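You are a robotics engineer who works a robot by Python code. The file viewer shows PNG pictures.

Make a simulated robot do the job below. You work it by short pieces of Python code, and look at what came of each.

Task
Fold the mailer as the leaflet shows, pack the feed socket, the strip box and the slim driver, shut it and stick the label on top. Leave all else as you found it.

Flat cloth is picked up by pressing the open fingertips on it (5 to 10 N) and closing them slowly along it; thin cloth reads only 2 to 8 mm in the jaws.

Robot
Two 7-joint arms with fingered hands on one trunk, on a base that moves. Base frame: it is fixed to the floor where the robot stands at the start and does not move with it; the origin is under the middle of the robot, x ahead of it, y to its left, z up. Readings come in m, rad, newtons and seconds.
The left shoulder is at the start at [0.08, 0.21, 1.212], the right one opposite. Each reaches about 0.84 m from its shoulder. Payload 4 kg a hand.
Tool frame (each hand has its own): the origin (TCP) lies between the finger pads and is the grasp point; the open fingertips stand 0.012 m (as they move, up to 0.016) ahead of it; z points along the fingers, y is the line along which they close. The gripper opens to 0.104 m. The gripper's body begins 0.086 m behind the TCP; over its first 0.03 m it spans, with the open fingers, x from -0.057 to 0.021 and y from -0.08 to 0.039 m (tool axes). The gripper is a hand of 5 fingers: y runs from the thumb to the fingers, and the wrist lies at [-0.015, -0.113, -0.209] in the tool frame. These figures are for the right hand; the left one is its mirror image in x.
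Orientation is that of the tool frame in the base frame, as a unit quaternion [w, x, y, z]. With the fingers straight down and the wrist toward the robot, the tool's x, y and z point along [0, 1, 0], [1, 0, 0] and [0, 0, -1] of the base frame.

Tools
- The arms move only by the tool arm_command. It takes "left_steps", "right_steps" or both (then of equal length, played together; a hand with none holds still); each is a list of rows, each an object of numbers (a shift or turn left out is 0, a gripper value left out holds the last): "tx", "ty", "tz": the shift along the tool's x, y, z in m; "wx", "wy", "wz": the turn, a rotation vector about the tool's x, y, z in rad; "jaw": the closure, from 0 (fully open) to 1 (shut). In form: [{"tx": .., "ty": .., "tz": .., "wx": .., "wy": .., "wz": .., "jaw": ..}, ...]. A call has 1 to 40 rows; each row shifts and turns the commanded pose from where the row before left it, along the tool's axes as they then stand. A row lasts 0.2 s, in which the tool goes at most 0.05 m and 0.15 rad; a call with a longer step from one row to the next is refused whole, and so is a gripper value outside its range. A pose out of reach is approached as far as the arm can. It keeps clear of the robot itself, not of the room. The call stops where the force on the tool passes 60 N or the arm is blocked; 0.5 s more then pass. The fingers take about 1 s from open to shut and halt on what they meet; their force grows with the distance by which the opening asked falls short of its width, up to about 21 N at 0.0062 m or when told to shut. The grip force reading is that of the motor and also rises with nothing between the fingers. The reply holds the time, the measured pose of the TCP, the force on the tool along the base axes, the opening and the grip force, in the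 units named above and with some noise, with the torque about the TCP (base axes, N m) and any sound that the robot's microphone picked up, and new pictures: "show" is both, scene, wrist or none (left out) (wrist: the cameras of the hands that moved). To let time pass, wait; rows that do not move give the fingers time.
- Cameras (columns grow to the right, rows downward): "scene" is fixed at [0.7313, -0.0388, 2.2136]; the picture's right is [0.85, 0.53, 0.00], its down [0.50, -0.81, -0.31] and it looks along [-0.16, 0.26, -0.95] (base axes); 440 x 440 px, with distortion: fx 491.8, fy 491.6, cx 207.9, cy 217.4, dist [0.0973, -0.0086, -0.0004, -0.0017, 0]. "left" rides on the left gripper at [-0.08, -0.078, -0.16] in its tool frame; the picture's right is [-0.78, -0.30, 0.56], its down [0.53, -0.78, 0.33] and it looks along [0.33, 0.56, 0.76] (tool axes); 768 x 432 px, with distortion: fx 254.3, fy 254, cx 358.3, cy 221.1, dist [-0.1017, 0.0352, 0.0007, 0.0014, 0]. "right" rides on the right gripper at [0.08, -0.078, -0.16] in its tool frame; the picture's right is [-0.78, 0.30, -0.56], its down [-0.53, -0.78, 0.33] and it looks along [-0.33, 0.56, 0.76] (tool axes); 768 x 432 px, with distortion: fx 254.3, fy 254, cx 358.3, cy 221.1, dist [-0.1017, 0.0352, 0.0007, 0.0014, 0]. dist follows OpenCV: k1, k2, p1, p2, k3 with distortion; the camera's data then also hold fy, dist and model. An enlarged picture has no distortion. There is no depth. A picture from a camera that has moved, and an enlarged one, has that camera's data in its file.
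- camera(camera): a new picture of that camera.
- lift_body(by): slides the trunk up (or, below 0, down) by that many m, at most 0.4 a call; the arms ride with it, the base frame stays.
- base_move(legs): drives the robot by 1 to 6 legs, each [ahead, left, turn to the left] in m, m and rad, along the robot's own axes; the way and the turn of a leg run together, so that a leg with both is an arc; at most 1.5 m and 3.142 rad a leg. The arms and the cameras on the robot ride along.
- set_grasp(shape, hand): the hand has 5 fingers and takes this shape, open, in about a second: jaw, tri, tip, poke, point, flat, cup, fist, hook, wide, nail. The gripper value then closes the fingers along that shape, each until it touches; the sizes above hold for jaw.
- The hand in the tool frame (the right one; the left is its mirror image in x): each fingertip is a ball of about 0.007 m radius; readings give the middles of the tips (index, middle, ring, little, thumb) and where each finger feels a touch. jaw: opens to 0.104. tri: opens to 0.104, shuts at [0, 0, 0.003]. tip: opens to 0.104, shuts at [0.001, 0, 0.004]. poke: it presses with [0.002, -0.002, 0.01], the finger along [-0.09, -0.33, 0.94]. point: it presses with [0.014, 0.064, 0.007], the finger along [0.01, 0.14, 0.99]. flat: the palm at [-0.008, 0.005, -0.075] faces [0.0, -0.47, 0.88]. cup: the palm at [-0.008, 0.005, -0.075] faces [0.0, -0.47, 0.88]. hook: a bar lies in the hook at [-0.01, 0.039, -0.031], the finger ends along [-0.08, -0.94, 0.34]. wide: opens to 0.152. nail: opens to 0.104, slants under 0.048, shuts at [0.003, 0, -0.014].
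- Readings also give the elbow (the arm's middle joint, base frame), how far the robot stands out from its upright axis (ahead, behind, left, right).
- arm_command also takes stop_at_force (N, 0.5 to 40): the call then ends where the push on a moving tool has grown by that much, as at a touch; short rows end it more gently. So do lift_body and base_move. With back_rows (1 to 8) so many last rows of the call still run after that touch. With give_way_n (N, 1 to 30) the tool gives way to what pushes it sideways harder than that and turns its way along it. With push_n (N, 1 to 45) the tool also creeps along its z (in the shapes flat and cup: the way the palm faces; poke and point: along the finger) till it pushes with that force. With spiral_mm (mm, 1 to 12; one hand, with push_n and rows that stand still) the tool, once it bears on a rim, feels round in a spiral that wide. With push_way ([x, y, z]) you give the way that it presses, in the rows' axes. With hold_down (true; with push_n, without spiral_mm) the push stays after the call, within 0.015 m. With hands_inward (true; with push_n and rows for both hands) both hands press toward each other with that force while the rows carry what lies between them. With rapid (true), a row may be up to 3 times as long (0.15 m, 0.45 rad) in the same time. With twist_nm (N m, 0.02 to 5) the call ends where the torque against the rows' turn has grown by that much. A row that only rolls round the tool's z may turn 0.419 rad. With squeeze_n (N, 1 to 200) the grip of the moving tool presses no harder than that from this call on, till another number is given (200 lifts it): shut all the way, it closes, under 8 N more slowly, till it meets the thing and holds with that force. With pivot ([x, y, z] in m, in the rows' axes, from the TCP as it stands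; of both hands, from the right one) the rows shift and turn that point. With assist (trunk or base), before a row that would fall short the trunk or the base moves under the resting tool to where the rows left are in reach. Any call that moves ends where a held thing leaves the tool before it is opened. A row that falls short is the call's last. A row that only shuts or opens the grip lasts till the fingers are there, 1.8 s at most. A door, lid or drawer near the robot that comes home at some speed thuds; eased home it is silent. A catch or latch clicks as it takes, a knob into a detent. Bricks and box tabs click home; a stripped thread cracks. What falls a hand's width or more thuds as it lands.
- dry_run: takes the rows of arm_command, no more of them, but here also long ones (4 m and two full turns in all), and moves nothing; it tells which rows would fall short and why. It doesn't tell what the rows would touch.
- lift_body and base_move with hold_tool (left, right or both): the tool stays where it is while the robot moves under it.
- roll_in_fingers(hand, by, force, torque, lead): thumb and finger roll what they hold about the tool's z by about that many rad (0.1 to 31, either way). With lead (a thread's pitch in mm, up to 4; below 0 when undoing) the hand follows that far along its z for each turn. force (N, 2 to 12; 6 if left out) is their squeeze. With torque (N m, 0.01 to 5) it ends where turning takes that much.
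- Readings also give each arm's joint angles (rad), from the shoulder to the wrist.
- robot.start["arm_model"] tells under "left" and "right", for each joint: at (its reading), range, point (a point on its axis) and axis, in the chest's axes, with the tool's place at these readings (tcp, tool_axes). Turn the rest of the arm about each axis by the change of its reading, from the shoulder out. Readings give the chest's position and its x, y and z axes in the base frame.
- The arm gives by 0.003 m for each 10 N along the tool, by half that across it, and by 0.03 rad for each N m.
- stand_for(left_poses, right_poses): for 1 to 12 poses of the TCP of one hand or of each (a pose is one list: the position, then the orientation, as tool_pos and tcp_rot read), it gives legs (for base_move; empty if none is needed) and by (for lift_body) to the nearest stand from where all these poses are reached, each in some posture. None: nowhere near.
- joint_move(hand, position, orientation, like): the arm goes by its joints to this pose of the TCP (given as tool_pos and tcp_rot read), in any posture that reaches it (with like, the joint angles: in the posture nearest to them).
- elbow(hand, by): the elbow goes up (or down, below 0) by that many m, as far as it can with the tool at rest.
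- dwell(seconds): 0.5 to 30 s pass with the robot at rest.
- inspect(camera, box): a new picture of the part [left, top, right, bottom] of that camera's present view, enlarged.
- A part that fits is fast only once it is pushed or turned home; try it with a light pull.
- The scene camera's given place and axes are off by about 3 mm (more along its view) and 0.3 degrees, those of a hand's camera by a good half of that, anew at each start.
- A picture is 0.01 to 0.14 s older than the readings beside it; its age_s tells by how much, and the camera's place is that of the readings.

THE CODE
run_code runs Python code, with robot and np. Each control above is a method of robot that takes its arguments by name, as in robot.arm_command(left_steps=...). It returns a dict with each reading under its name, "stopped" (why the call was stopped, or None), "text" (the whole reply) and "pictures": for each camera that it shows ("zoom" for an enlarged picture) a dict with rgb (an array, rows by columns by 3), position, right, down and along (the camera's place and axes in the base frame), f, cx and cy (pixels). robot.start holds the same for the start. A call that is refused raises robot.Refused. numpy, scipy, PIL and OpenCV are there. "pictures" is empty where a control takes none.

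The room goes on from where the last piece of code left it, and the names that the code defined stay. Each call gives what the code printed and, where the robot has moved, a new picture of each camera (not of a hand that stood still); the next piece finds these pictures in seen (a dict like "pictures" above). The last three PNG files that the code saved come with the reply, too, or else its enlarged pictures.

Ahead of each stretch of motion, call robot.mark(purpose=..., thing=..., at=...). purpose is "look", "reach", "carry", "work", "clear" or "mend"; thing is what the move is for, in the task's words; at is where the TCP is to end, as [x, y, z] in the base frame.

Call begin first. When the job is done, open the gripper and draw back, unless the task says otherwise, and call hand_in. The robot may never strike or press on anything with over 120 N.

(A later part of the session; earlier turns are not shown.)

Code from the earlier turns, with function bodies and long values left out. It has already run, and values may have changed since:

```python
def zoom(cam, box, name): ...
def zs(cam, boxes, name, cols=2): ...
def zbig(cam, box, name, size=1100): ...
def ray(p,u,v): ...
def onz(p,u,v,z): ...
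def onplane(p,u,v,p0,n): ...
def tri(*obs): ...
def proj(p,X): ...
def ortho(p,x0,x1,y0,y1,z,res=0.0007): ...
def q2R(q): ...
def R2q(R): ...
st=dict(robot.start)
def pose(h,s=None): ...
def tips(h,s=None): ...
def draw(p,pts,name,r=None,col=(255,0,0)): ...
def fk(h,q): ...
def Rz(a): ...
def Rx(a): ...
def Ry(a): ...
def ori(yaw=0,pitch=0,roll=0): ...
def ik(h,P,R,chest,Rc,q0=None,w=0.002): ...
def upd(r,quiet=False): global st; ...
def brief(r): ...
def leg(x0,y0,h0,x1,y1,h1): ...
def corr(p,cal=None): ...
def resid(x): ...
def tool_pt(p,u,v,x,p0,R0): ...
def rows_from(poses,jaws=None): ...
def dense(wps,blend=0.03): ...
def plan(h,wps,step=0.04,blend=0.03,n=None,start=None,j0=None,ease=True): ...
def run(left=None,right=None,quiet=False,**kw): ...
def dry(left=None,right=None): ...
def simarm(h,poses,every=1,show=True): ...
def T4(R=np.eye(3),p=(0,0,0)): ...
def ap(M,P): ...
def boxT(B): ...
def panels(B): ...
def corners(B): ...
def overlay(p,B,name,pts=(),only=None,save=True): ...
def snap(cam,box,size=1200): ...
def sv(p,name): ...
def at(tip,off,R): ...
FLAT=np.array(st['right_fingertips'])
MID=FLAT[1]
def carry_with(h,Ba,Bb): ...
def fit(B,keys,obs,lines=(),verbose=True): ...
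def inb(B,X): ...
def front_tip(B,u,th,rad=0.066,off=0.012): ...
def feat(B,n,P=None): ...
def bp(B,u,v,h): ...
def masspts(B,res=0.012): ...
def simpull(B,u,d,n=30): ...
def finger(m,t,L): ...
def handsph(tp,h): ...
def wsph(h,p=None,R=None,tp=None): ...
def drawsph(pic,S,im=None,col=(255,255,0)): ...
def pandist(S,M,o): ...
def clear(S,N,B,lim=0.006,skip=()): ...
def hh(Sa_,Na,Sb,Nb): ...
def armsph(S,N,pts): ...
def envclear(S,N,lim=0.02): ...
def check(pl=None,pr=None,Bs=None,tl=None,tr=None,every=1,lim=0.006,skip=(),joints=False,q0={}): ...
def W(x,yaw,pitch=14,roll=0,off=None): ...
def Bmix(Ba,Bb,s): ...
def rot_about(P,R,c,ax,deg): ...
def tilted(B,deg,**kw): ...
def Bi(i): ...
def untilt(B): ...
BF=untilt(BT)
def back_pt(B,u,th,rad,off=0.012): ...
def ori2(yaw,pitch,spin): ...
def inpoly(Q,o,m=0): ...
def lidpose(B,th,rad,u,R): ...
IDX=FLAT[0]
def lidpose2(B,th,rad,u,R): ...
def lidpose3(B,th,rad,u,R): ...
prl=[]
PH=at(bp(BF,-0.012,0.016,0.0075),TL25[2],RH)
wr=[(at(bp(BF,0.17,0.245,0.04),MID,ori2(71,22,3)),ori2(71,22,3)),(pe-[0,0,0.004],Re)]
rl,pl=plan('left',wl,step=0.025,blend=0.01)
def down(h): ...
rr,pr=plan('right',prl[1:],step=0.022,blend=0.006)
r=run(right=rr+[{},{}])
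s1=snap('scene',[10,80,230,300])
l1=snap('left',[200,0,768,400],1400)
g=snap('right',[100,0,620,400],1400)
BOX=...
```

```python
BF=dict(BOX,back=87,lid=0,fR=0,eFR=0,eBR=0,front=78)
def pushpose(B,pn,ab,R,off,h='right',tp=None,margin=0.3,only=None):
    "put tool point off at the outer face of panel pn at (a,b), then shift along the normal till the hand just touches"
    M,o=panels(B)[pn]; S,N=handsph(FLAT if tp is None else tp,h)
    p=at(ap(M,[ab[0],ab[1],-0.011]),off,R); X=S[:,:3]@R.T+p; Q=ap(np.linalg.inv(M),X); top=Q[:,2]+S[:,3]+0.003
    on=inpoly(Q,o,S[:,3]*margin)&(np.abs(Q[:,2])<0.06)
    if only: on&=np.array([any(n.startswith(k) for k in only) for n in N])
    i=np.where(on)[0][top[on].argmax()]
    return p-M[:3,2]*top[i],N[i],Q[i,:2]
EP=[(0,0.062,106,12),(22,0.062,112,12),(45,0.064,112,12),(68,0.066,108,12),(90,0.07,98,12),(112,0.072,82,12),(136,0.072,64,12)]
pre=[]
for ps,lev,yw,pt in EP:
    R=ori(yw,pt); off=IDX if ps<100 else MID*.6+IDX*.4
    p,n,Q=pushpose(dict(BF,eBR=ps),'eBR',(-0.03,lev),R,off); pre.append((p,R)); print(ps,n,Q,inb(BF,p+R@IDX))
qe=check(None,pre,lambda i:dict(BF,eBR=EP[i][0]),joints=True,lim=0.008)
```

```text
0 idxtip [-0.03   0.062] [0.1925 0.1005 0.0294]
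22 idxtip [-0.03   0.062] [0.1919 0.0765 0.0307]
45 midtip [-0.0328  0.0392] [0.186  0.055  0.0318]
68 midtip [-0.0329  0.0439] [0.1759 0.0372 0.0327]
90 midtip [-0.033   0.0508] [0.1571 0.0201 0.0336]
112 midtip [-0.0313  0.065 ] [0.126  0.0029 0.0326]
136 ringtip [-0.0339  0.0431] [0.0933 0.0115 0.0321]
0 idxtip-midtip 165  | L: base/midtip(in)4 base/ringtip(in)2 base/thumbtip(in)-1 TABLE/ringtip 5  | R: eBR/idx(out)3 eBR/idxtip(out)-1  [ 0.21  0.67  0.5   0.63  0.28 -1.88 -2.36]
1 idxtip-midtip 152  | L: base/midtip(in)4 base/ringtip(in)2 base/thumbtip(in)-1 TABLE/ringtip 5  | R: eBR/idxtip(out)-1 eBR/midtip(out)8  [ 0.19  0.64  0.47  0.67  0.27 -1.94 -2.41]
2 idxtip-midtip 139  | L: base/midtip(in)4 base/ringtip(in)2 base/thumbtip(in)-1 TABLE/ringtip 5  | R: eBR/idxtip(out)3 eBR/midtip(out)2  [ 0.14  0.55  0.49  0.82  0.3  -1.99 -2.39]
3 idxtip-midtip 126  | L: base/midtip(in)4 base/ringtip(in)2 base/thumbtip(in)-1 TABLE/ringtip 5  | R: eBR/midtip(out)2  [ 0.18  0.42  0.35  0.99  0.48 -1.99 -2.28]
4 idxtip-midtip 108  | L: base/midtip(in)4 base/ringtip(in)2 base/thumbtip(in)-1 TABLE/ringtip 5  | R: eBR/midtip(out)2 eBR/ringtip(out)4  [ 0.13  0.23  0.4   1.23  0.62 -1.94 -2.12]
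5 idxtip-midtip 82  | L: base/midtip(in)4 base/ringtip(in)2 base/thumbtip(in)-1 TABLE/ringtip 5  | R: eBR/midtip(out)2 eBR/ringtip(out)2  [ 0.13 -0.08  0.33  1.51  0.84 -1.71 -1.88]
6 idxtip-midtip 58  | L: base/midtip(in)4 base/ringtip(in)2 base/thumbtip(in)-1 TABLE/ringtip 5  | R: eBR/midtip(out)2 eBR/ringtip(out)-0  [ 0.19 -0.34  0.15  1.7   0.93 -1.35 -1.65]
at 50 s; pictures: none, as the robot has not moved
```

```python
pS,RS=pre[0]; pS=pS+boxT(BF)[:3,1]*0.014
wr=[prl[-3],prl[-4],(prl[-4][0]+boxT(BF)[:3,:3]@np.array([0.02,0.026,-0.012]),prl[-4][1]),(pS+boxT(BF)[:3,:3]@np.array([-0.005,0.016,0.03]),ori(100,14)),(pS,RS)]
rr,pr=plan('right',wr,step=0.03,blend=0.012); print(len(rr))
check(None,pr[4:],dict(BF,back=85),lim=0.006)
dry(None,rr)
robot.mark(purpose='reach',thing='mailer back right ear',at=list(pS))
r=run(right=rr)
BOX=dict(BF)
s1=snap('scene',[10,60,230,280]); overlay(s1,BOX,'z1.png',tips('right'))
l1=snap('left',[200,0,768,400],1400); overlay(l1,BOX,'z2.png')
g=snap('right',[100,0,620,400],1400); overlay(g,BOX,'z3.png',tips('right'))
```

```text
12
0 cam-elbow 87  | L: base/midtip(in)4 base/ringtip(in)2 base/thumbtip(in)-1 TABLE/ringtip 5  | R: lid/idx(out)2 lid/idxtip(out)2 lid/thumb(in)-0 lid/thumbtip(in)1 fR/palm(out)1 fR/idx(out)3 fR/thenar(out)-14 fR/thumb(out)-13 fR/thumbtip(in)1  
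1 cam-elbow 95  | R: lid/thumbtip(out)1 fR/thumb(out)6 fR/thumbtip(out)1  
2 cam-elbow 113  | R:   
3 cam-elbow 130  | R:   
4 cam-elbow 149  | R:   
5 cam-elbow 171  | R:   
6 idx-midtip 180  | R:   
7 idx-midtip 175  | R:   
8 idx-midtip 173  | R:   
every row is in reach
t=53.3 stopped=None
  l p=[0.1307, 0.2387, 0.7982] F=[-4.6, 1.1, 18.8] w=0.0752 g=0.6 elbow=[-0.1526, -0.1124, 1.022]
  r p=[0.3946, 0.4044, 0.7721] F=[-0.3, -1.4, -0.2] w=0.0 g=0.1 elbow=[0.3945, 0.208, 1.0381]
  > left_still pressing with: 18
  > left_touch: [-, -, [0.0305, 0.0502, 0.0072], -, [0.0054, -0.0477, 0.0118]]
  > right joints allow a turn about the tool's z of: [5.061, -0.873]
at 53 s; pictures: scene, right, left, z1.png, z2.png, z3.png
```

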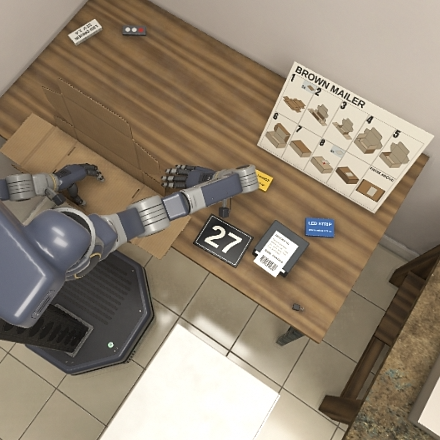

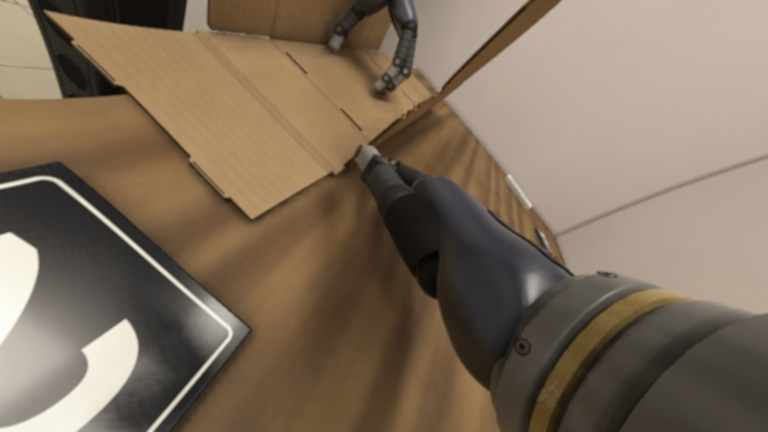

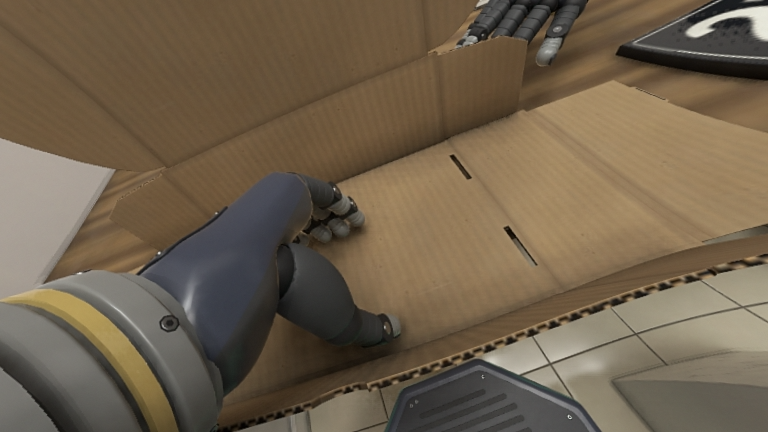

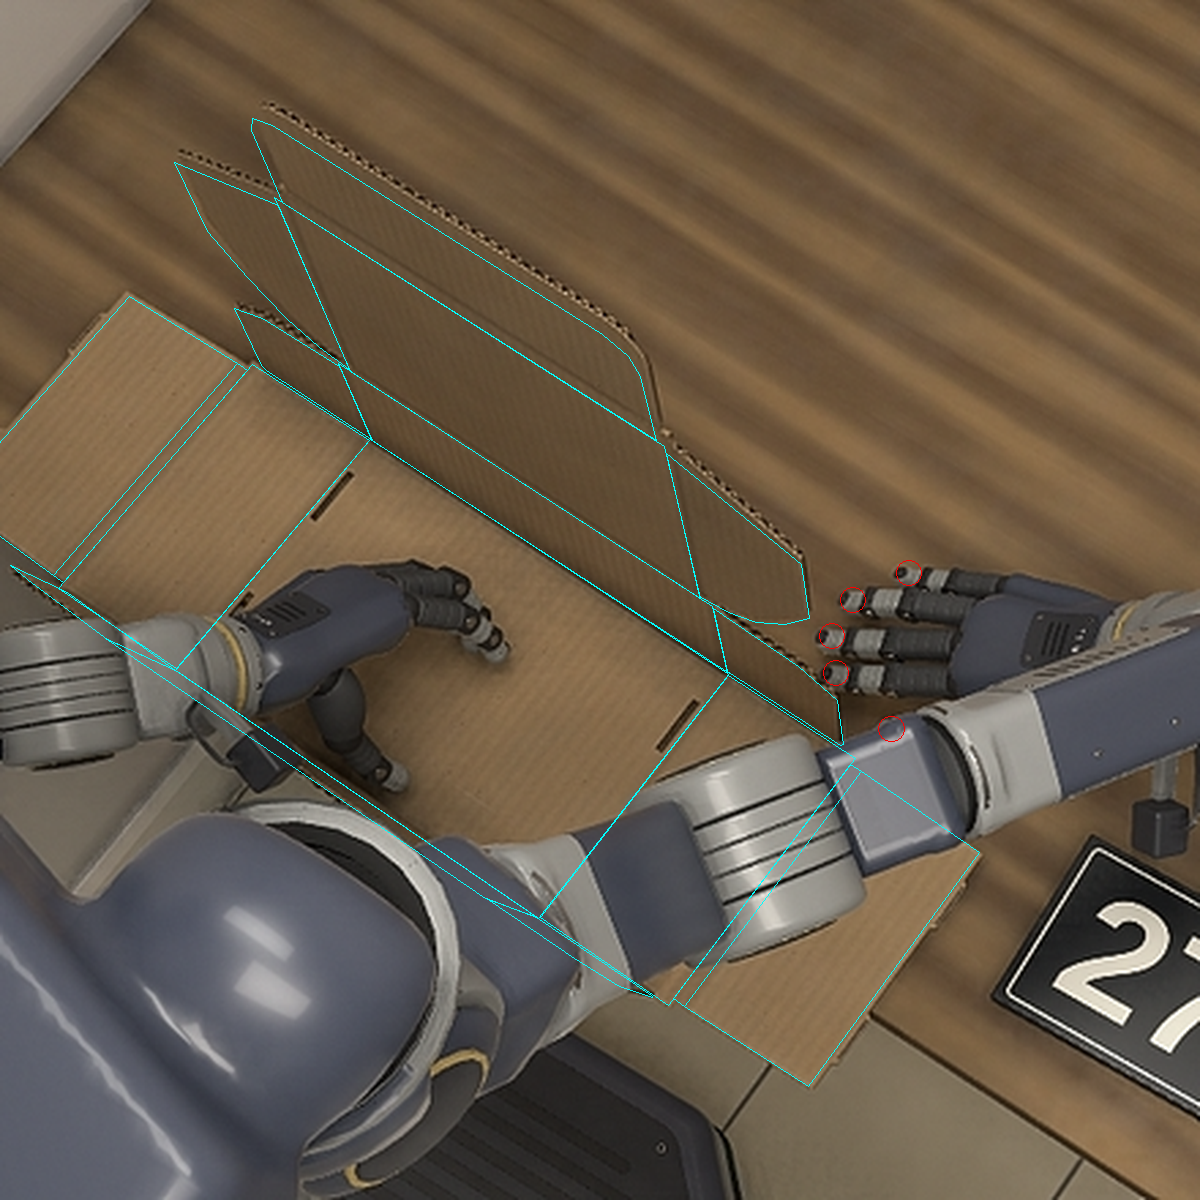

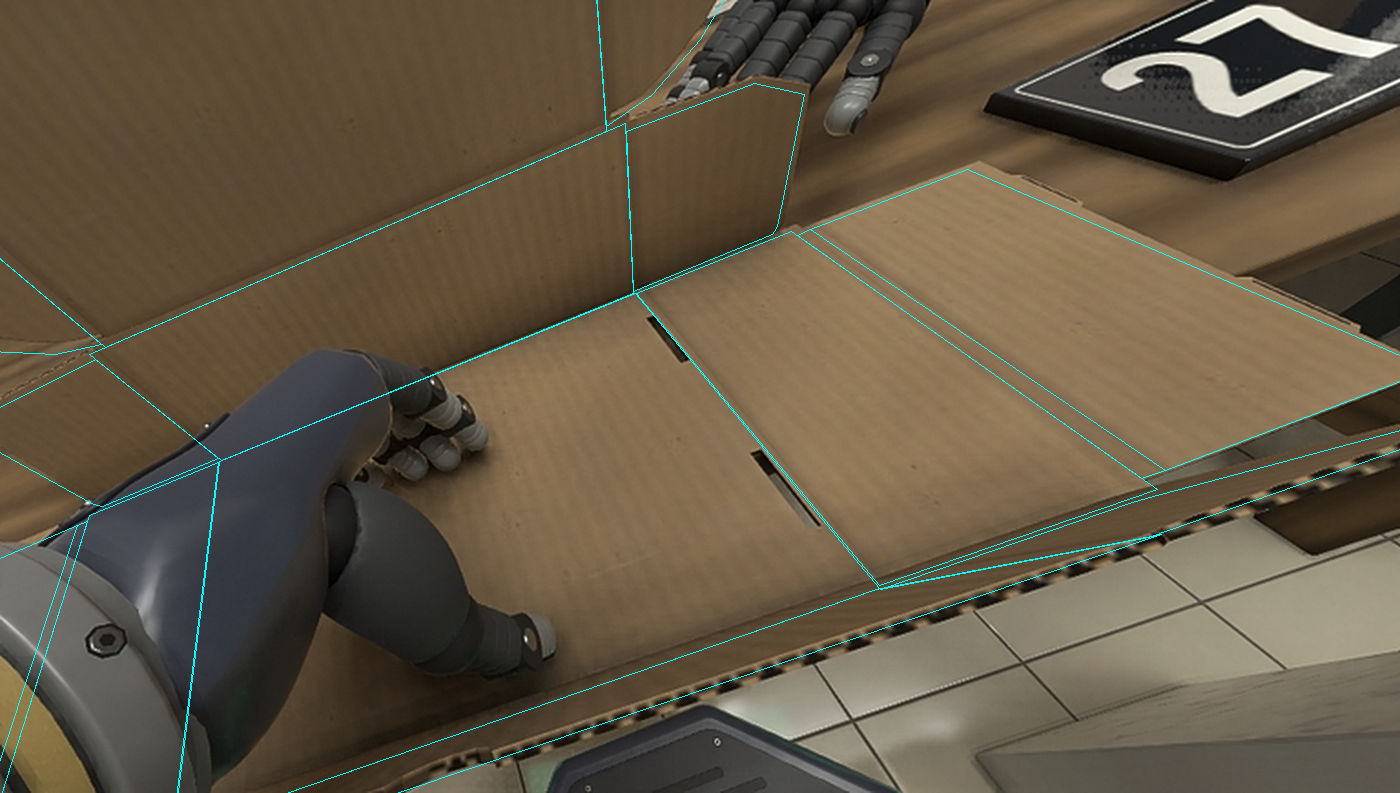

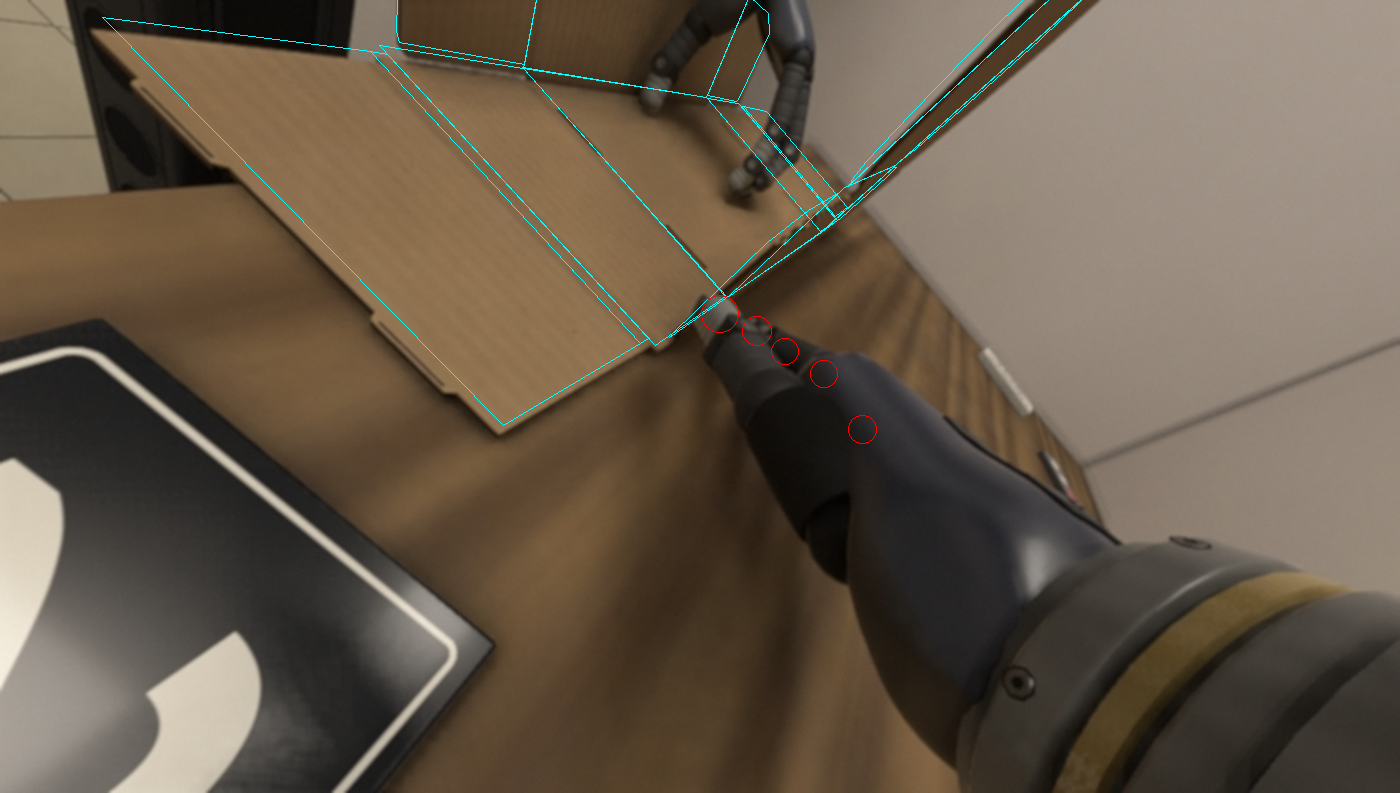

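```python
BOX=fit(dict(BOX),['x','y','yaw','back','lid'],[(s1,'LtipFar',126,292),(s1,'RtipFar',981,853),(s1,'RtipNear',811,1087),(s1,'slotRfar',678,726),(s1,'slotLfar',332,496),(s1,'flapR.m',803,552),(s1,'flapL.m',182,152),(s1,'earBL.m',239,304),(s1,'lidR.m',668,431),(s1,'lidL.m',281,186),(l1,'slotRfar',668,339),(l1,'slotRnear',786,488),(l1,'earBR',808,87)])
BF=dict(BOX,back=87,lid=0)
EP=[(0,0.062,106,12),(22,0.063,111,12),(45,0.067,112,12),(68,0.07,108,12),(90,0.072,99,12),(115,0.074,86,12),(141,0.076,72,12)]
pre=[]
for ps,lev,yw,pt in EP:
    R=ori(yw,pt); off=IDX if ps<100 else MID*.6+IDX*.4
    p,n,Q=pushpose(dict(BF,eBR=ps),'eBR',(-0.03,lev),R,off); pre.append((p,R)); print(ps,n,Q)
rr,pr=plan('right',pre,step=0.018,blend=0.004); print(len(rr)); dry(None,rr)
robot.mark(purpose='work',thing='mailer back right ear',at=list(pre[-1][0]))
r=run(right=rr+[{},{}])
BOX['eBR']=138
s1=snap('scene',[60,120,220,280]); overlay(s1,BOX,'z1.png',tips('right'))
l1=snap('left',[300,0,668,300],1400); overlay(l1,BOX,'z2.png')
g=snap('right',[150,0,550,300],1400); overlay(g,BOX,'z3.png',tips('right'))
```

```text
{'x': 0.1178, 'y': 0.2625, 'yaw': -2.413, 'back': 85.8702, 'lid': -0.0867} res mm [ 2.3  2.2 -0.4 -0.6 -0.9 -0.7 -0.2 -0.3  0.3  1.   3.   1.   0.5  1.1 -0.5  0.1  2.7  1.9  1.7  0.8 -2.8  1.8 -2.6  0.4 -3.   3. ]
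0 idxtip [-0.03   0.062]
22 idxtip [-0.03   0.063]
45 midtip [-0.0328  0.0422]
68 midtip [-0.0329  0.0479]
90 midtip [-0.033   0.0531]
115 ringtip [-0.0341  0.0453]
141 ringtip [-0.034   0.0497]
19
every row is in reach
t=58.7 stopped=None
  l p=[0.1308, 0.2382, 0.7982] F=[-4.7, 1.7, 17.2] w=0.0753 g=0.1 elbow=[-0.1572, -0.1109, 1.0226]
  r p=[0.2956, 0.2498, 0.7757] F=[1.1, -0.5, 0.5] w=0.0 g=0.0 elbow=[0.3711, -0.0747, 0.9891]
  > left_mean force: [-3.89, 1.67, 17.45]
  > left_still pressing with: 18
  > left_touch: [-, -, [0.0311, 0.0495, 0.0062], -, [0.0051, -0.0481, 0.0114]]
  > right_mean force: [0.86, -0.69, 0.17]
  > right_touch: [-, -, [-0.0377, 0.1082, -0.0298], -, -]
  > right joints allow a turn about the tool's z of: [1.047, -1.222]
at 59 s; pictures: scene, right, z1.png, z2.png, z3.png
```

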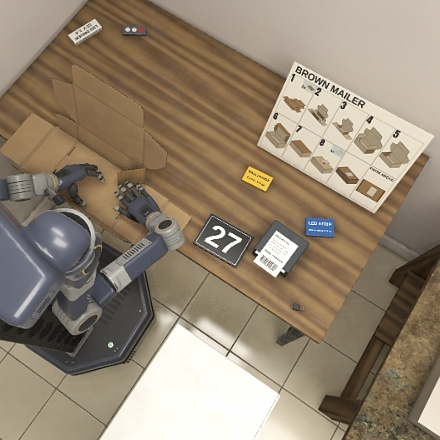

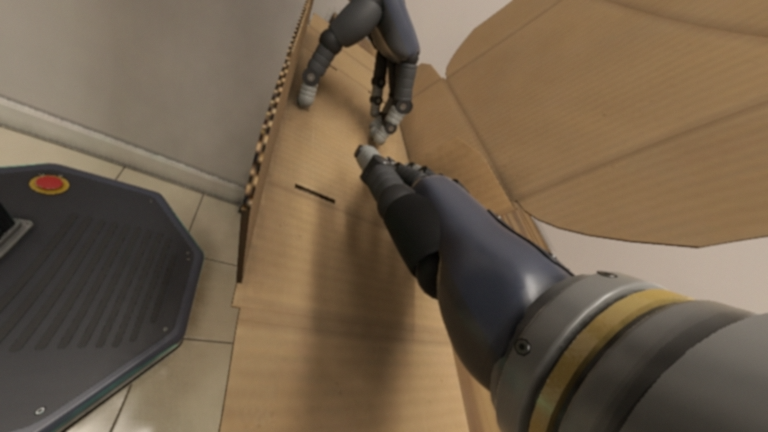

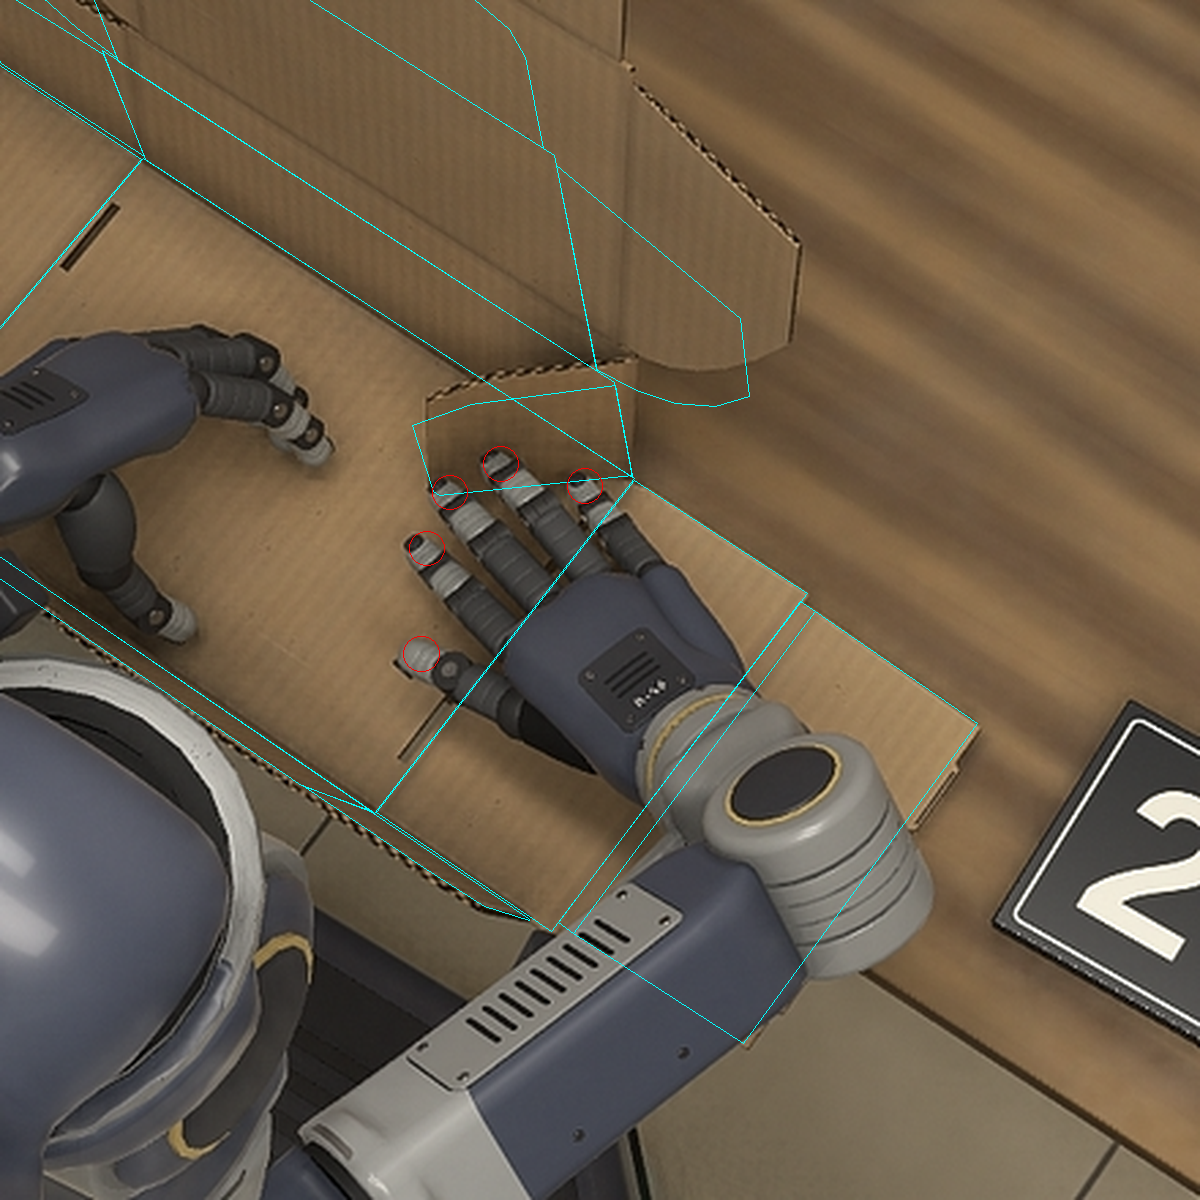

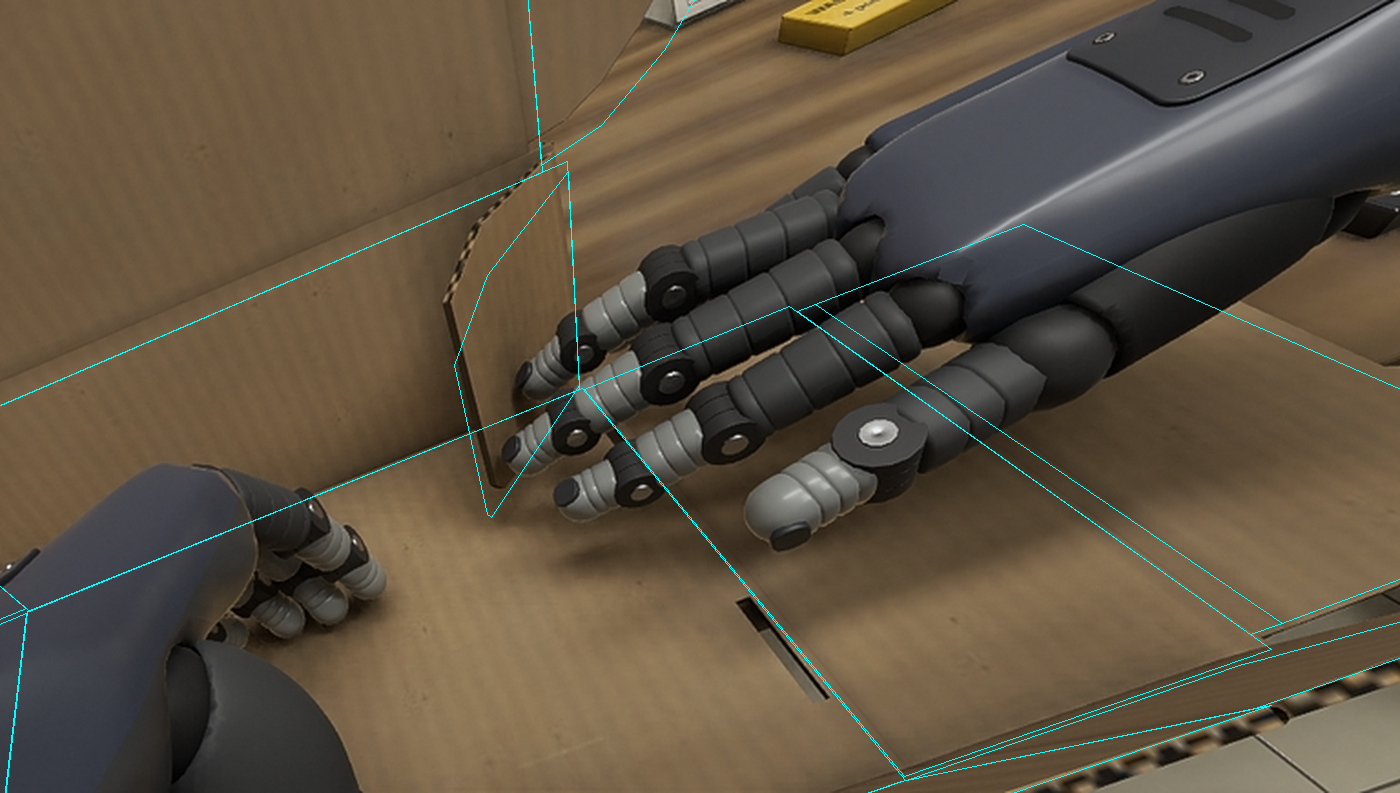

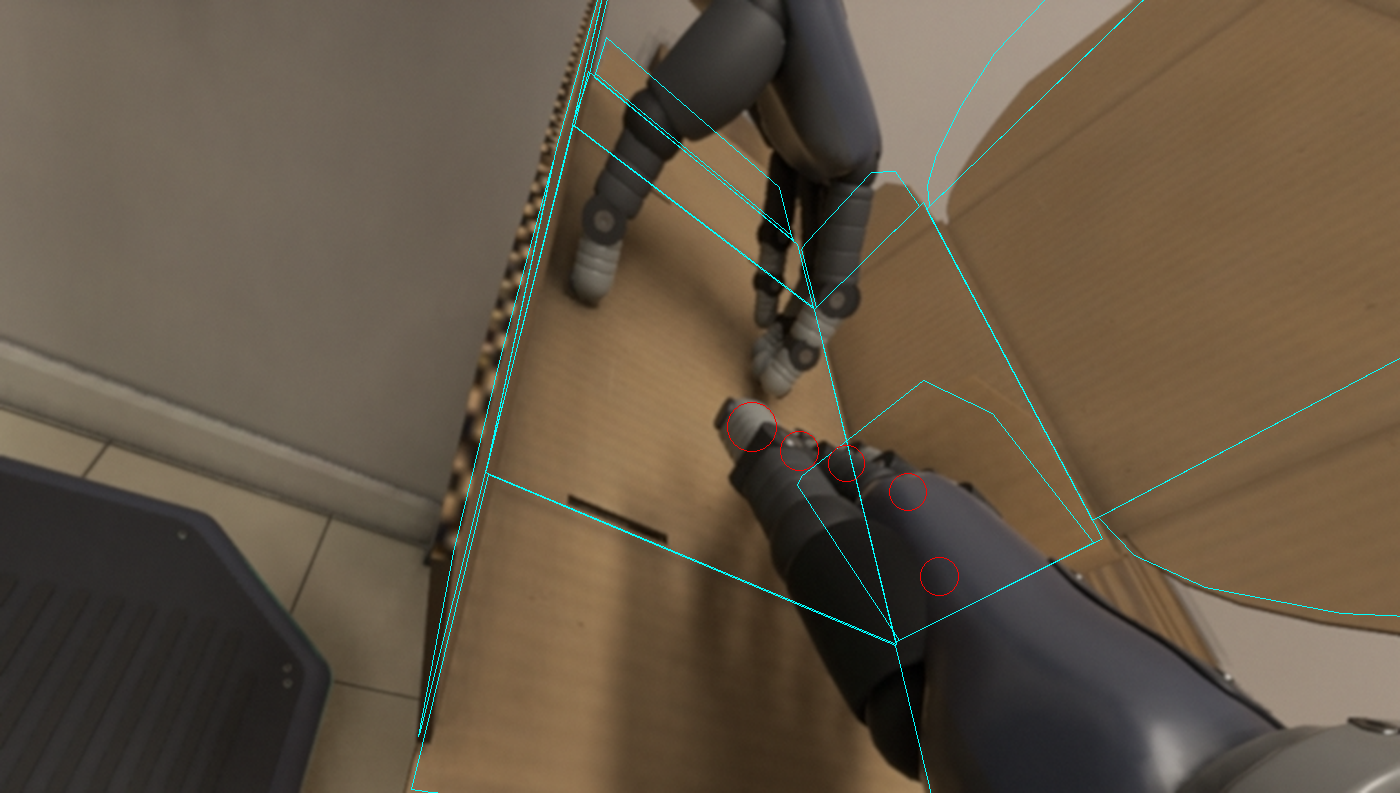

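```python
BF=dict(BF,back=84,eBR=96,front=77)
TL60=np.array(st['left_fingertips']); TL60[:4,1]=[0.028,0.028,0.029,0.031]; TL60[4,1]=-0.029; TL60[:,2]=[0.006,0.007,0.003,-0.011,0.005]
RH2=ori(BF['yaw'],1,-14); PH2=bp(BF,-0.005,0.033,0.016); print(inb(BF,PH2+TL60@RH2.T))
print(clear(*wsph('left',PH2,RH2,TL60),dict(BF,front=140),0.012))
Rf=ori(24,12)
def front_tip(B,u,th,rad=0.068,off=0.0125):
    t=np.radians(th); return ap(boxT(B),[u,-0.0884-rad*np.cos(t)-off*np.sin(t),rad*np.sin(t)-off*np.cos(t)])
pc,Rc0=pose('right'); T=boxT(BF)[:3,:3]
wr=[pre[-2],(pre[-3][0]+T@np.array([0.012,-0.005,0.0]),ori(92,12)),W(bp(BF,0.225,-0.01,0.06),78,12),W(bp(BF,0.245,-0.10,0.075),55,12),W(bp(BF,0.17,-0.16,0.07),35,12),W(front_tip(BF,0.07,64),24,12)]
rr,pr=plan('right',wr,step=0.04,blend=0.015); print(len(rr))
p,R=pose('left')
wl=[(p+[0.004,0.002,0.022],R,0.4),(PH2+[0,0,0.016],RH2,0.6)]
rl,pl=plan('left',wl,step=0.02,blend=0.008); k=len(rr)-len(rl)-2; print(len(rl),k)
check([pl[0]]*k+pl,pr,BF,tl=lambda i:TL60 if i>k+2 else None,joints=True,lim=0.005,skip=('base',))
dry([{}]*k+rl,rr)
```

```text
[[ 0.0023  0.0611  0.0121]
 [-0.0143  0.0611  0.007 ]
 [-0.0306  0.062   0.007 ]
 [-0.0493  0.0638  0.0168]
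 [-0.0029  0.0041  0.0109]]
base/idxtip(in)5 base/mid(in)7 base/midtip(in)-1 base/ring(in)8 base/ringtip(in)-0 base/littip(in)9 base/thumbtip(in)3 back/idx(in)5 back/idxtip(in)8 back/mid(in)-4 back/midtip(in)4 back/ring(in)-0 back/ringtip(in)5 back/lit(in)11 back/littip(in)11
18
6 10
0 idxtip-midtip 53  | L:  TABLE/ringtip 7 [-0.67 -0.51 -0.07  1.88 -0.43 -0.63  1.05] | R: eBR/idx(in)1 eBR/mid(out)-7 eBR/ring(in)-9 eBR/ringtip(in)4 eBR/lit(out)3 eBR/littip(out)-7  [-0.09 -0.25  0.36  1.63  0.96 -1.43 -1.67]
1 idxtip-midtip 57  | L:  TABLE/ringtip 7 [-0.67 -0.51 -0.07  1.88 -0.43 -0.63  1.05] | R: eBR/idx(out)0 eBR/idxtip(in)3 eBR/mid(in)-6 eBR/ring(out)-9 eBR/ringtip(in)0 eBR/littip(out)-4  [-0.09 -0.21  0.39  1.61  0.94 -1.49 -1.7 ]
2 idxtip-midtip 65  | L:  TABLE/ringtip 7 [-0.67 -0.51 -0.07  1.88 -0.43 -0.63  1.05] | R: eBR/idx(out)-1 eBR/idxtip(out)-1 eBR/mid(out)-7 eBR/midtip(in)-1 eBR/ring(in)-7 eBR/ringtip(in)-7 eBR/littip(out)1  [-0.08 -0.14  0.44  1.55  0.9  -1.61 -1.78]
3 idxtip-midtip 80  | L:  TABLE/ringtip 7 [-0.67 -0.51 -0.07  1.88 -0.43 -0.63  1.05] | R: eBR/idxtip(out)-1 eBR/mid(out)-4 eBR/midtip(in)-7 eBR/ring(out)-1 eBR/ringtip(out)-7  [-0.04 -0.02  0.49  1.46  0.81 -1.76 -1.91]
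4 idxtip-midtip 111  | L:  TABLE/ringtip 7 [-0.67 -0.51 -0.07  1.88 -0.43 -0.63  1.05] | R:   [ 0.06  0.15  0.51  1.32  0.67 -1.9  -2.05]
5 idxtip-midtip 141  | L:  TABLE/ringtip 7 [-0.67 -0.51 -0.07  1.88 -0.43 -0.63  1.05] | R:   [ 0.13  0.12  0.56  1.37  0.66 -1.96 -2.08]
6 cam-elbow 165  | L:  TABLE/ringtip 7 [-0.67 -0.51 -0.07  1.88 -0.43 -0.63  1.05] | R:   [ 0.68  0.04  0.09  1.46  0.72 -1.99 -2.07]
7 cam-elbow 187  | L:  TABLE/ringtip 7 [-0.67 -0.51 -0.07  1.88 -0.43 -0.63  1.05] | R:   [-0.52 -0.09  1.37  1.55  0.83 -1.99 -2.03]
8 thumb-midtip 205  | L:  TABLE/ringtip 7 [-0.67 -0.51 -0.07  1.88 -0.43 -0.63  1.05] | R:   [-0.25 -0.32  1.05  1.65  1.06 -1.84 -1.93]
9 cam-idxtip 209  | L:  TABLE/ringtip 7 [-0.67 -0.51 -0.07  1.88 -0.43 -0.63  1.05] | R:  BLOCK/wrist 15 [-0.06 -0.47  0.91  1.73  1.17 -1.76 -1.92]
10 cam-idxtip 208  | L:  TABLE/ringtip 7 [-0.67 -0.51 -0.07  1.88 -0.43 -0.63  1.05] | R:  BLOCK/wrist 10 [ 0.1  -0.6   0.85  1.79  1.24 -1.71 -1.95]
11 cam-idxtip 197  | L:   [-0.67 -0.51 -0.07  1.9  -0.42 -0.66  1.04] | R:   [ 0.28 -0.74  0.73  1.85  1.29 -1.62 -1.99]
12 thumbtip-midtip 187  | L:   [-0.69 -0.49 -0.06  1.94 -0.38 -0.72  1.  ] | R:   [ 0.45 -0.88  0.62  1.9   1.32 -1.52 -2.06]
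13 cam-midtip 180  | L:   [-0.71 -0.44  0.    1.93 -0.3  -0.77  0.91] | R:   [ 0.61 -1.01  0.56  1.91  1.35 -1.45 -2.17]
14 cam-midtip 173  | L:   [-0.72 -0.39  0.06  1.91 -0.24 -0.82  0.82] | R:   [ 0.75 -1.12  0.49  1.91  1.37 -1.37 -2.28]
15 cam-midtip 163  | L: back/mid(in)5  [-0.72 -0.33  0.11  1.88 -0.18 -0.87  0.74] | R:   [ 1.04 -1.13  0.44  1.91  1.23 -1.45 -2.4 ]
16 forearm-elbow 131  | L: back/mid(in)-2 back/ring(in)1  [-0.72 -0.31  0.13  1.87 -0.16 -0.89  0.7 ] | R:   [ 1.32 -1.13  0.44  1.89  1.1  -1.55 -2.56]
17 forearm-elbow 106  | L: back/mid(in)-2 back/ring(in)1  [-0.72 -0.31  0.13  1.87 -0.16 -0.89  0.7 ] | R:   [ 1.5  -1.13  0.46  1.86  1.01 -1.61 -2.69]
18 forearm-elbow 99  | L: back/mid(in)-2 back/ring(in)1  [-0.72 -0.31  0.13  1.87 -0.16 -0.89  0.7 ] | R:   [ 1.57 -1.13  0.47  1.85  0.98 -1.63 -2.74]
right hand would fall short: row 13, 14, 15, 16, 17, 18 (row 13: the arm would meet the robot's body; short by 0.008 m and 0.017 rad; another posture of the arm reaches the last pose; with assist the robot looks for a place from which the rows are in reach)
at 59 s; pictures: scene
```

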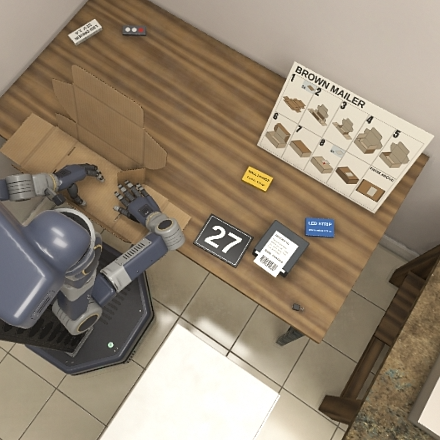

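```python
wr=[pre[-2],(pre[-3][0]+T@np.array([0.014,-0.005,0.003]),ori(90,10)),W(bp(BF,0.235,-0.005,0.07),68,2)]
rr,pr=plan('right',wr,step=0.035,blend=0.012); print(len(rr))
PH2=bp(BF,-0.005,0.029,0.016)
p,R=pose('left')
wl=[(p+[0.004,0.002,0.024],R,0.4),(PH2+[0,0,0.018],RH2,0.6)]
rl,pl=plan('left',wl,step=0.022,blend=0.008); k=4
check([pl[0]]*k+pl,pr,BF,tl=lambda i:TL60 if i>k+2 else None,joints=True,lim=0.005,skip=('base','eBR'),every=3)
dry([{}]*k+rl,rr)
robot.mark(purpose='clear',thing='mailer back right ear',at=list(wr[-1][0]))
r=run([{}]*k+rl,rr); print(r['left_fingertips'], np.array(r['left_tool_pos'])-wl[-1][0])
robot.mark(purpose='reach',thing='mailer front wall',at=list(pose('right')[0]-[0,0.08,0]))
r=upd(robot.base_move(legs=[[-0.08,0,0]],hold_tool='left')); print(r['robot x, y, heading'],r['left_joint angles'],r['right_joint angles'])
BOX=dict(BF); print(inb(BOX,tips('left')))
s1=snap('scene',[10,60,230,280]); overlay(s1,BOX,'z1.png',tips('left'))
l1=snap('left',[200,0,768,400],1400); overlay(l1,BOX,'z2.png')
g=snap('right',[150,0,620,300],1400); overlay(g,BOX,'z3.png',tips('left'))
```

```text
10
0 idxtip-midtip 53  | L:  TABLE/ringtip 7 [-0.67 -0.51 -0.07  1.88 -0.43 -0.63  1.05] | R:   [-0.09 -0.25  0.36  1.63  0.96 -1.43 -1.67]
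3 idxtip-midtip 74  | L:  TABLE/ringtip 7 [-0.67 -0.51 -0.07  1.88 -0.43 -0.63  1.05] | R:   [-0.06 -0.06  0.48  1.49  0.84 -1.71 -1.87]
6 idxtip-midtip 142  | L:   [-0.69 -0.48 -0.04  1.95 -0.36 -0.74  0.98] | R:   [ 0.09  0.05  0.56  1.51  0.67 -1.92 -1.96]
9 thumb-midtip 218  | L: back/mid(in)2  [-0.72 -0.32  0.12  1.89 -0.17 -0.9   0.71] | R:   [ 0.19 -0.12  0.65  1.78  0.73 -1.94 -1.86]
10 cam-idxtip 221  | L: back/mid(in)2  [-0.72 -0.32  0.12  1.89 -0.17 -0.9   0.71] | R:   [ 0.2  -0.14  0.66  1.8   0.74 -1.95 -1.86]
every row is in reach
t=61.8 stopped=None
  l p=[0.1165, 0.2873, 0.8073] F=[0.4, 0.4, -0.8] w=0.0436 g=0.0 elbow=[-0.1298, -0.0697, 0.9941]
  r p=[0.4462, 0.1968, 0.8286] F=[0.6, 0.9, 0.6] w=0.0 g=0.2 elbow=[0.3462, -0.0369, 0.9815]
  > left joints allow a turn about the tool's z of: [1.571, -1.745]
  > right joints allow a turn about the tool's z of: [0.698, -0.175]
[[-0.0052, 0.0279, 0.004], [0.0121, 0.0286, 0.004], [0.0267, 0.029, -0.0004], [0.0417, 0.0301, -0.0121], [-0.0005, -0.0294, 0.003]] [ 0.0025 -0.0043 -0.0092]
t=63.9 stopped=None
  l p=[0.1167, 0.2877, 0.8077] F=[-0.4, -0.6, 0.6] w=0.0436 g=0.0 elbow=[-0.0757, -0.0954, 0.9755]
  r p=[0.4457, 0.1166, 0.8272] F=[0.4, -0.1, 0.7] w=0.0 g=0.0 elbow=[0.3458, -0.1181, 0.9817]
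[0.1593, -0.1356, 1.582] [-0.675, -0.087, 0.251, 1.688, -0.031, -0.911, 0.471] [0.148, -0.162, 0.703, 1.813, 0.759, -1.936, -1.85]
[[ 0.0039  0.0531  0.0228]
 [-0.0129  0.0539  0.0186]
 [-0.0281  0.0543  0.0193]
 [-0.0455  0.0554  0.0271]
 [-0.0011 -0.0042  0.0222]]
at 64 s; pictures: scene, right, left, z1.png, z2.png, z3.png
```

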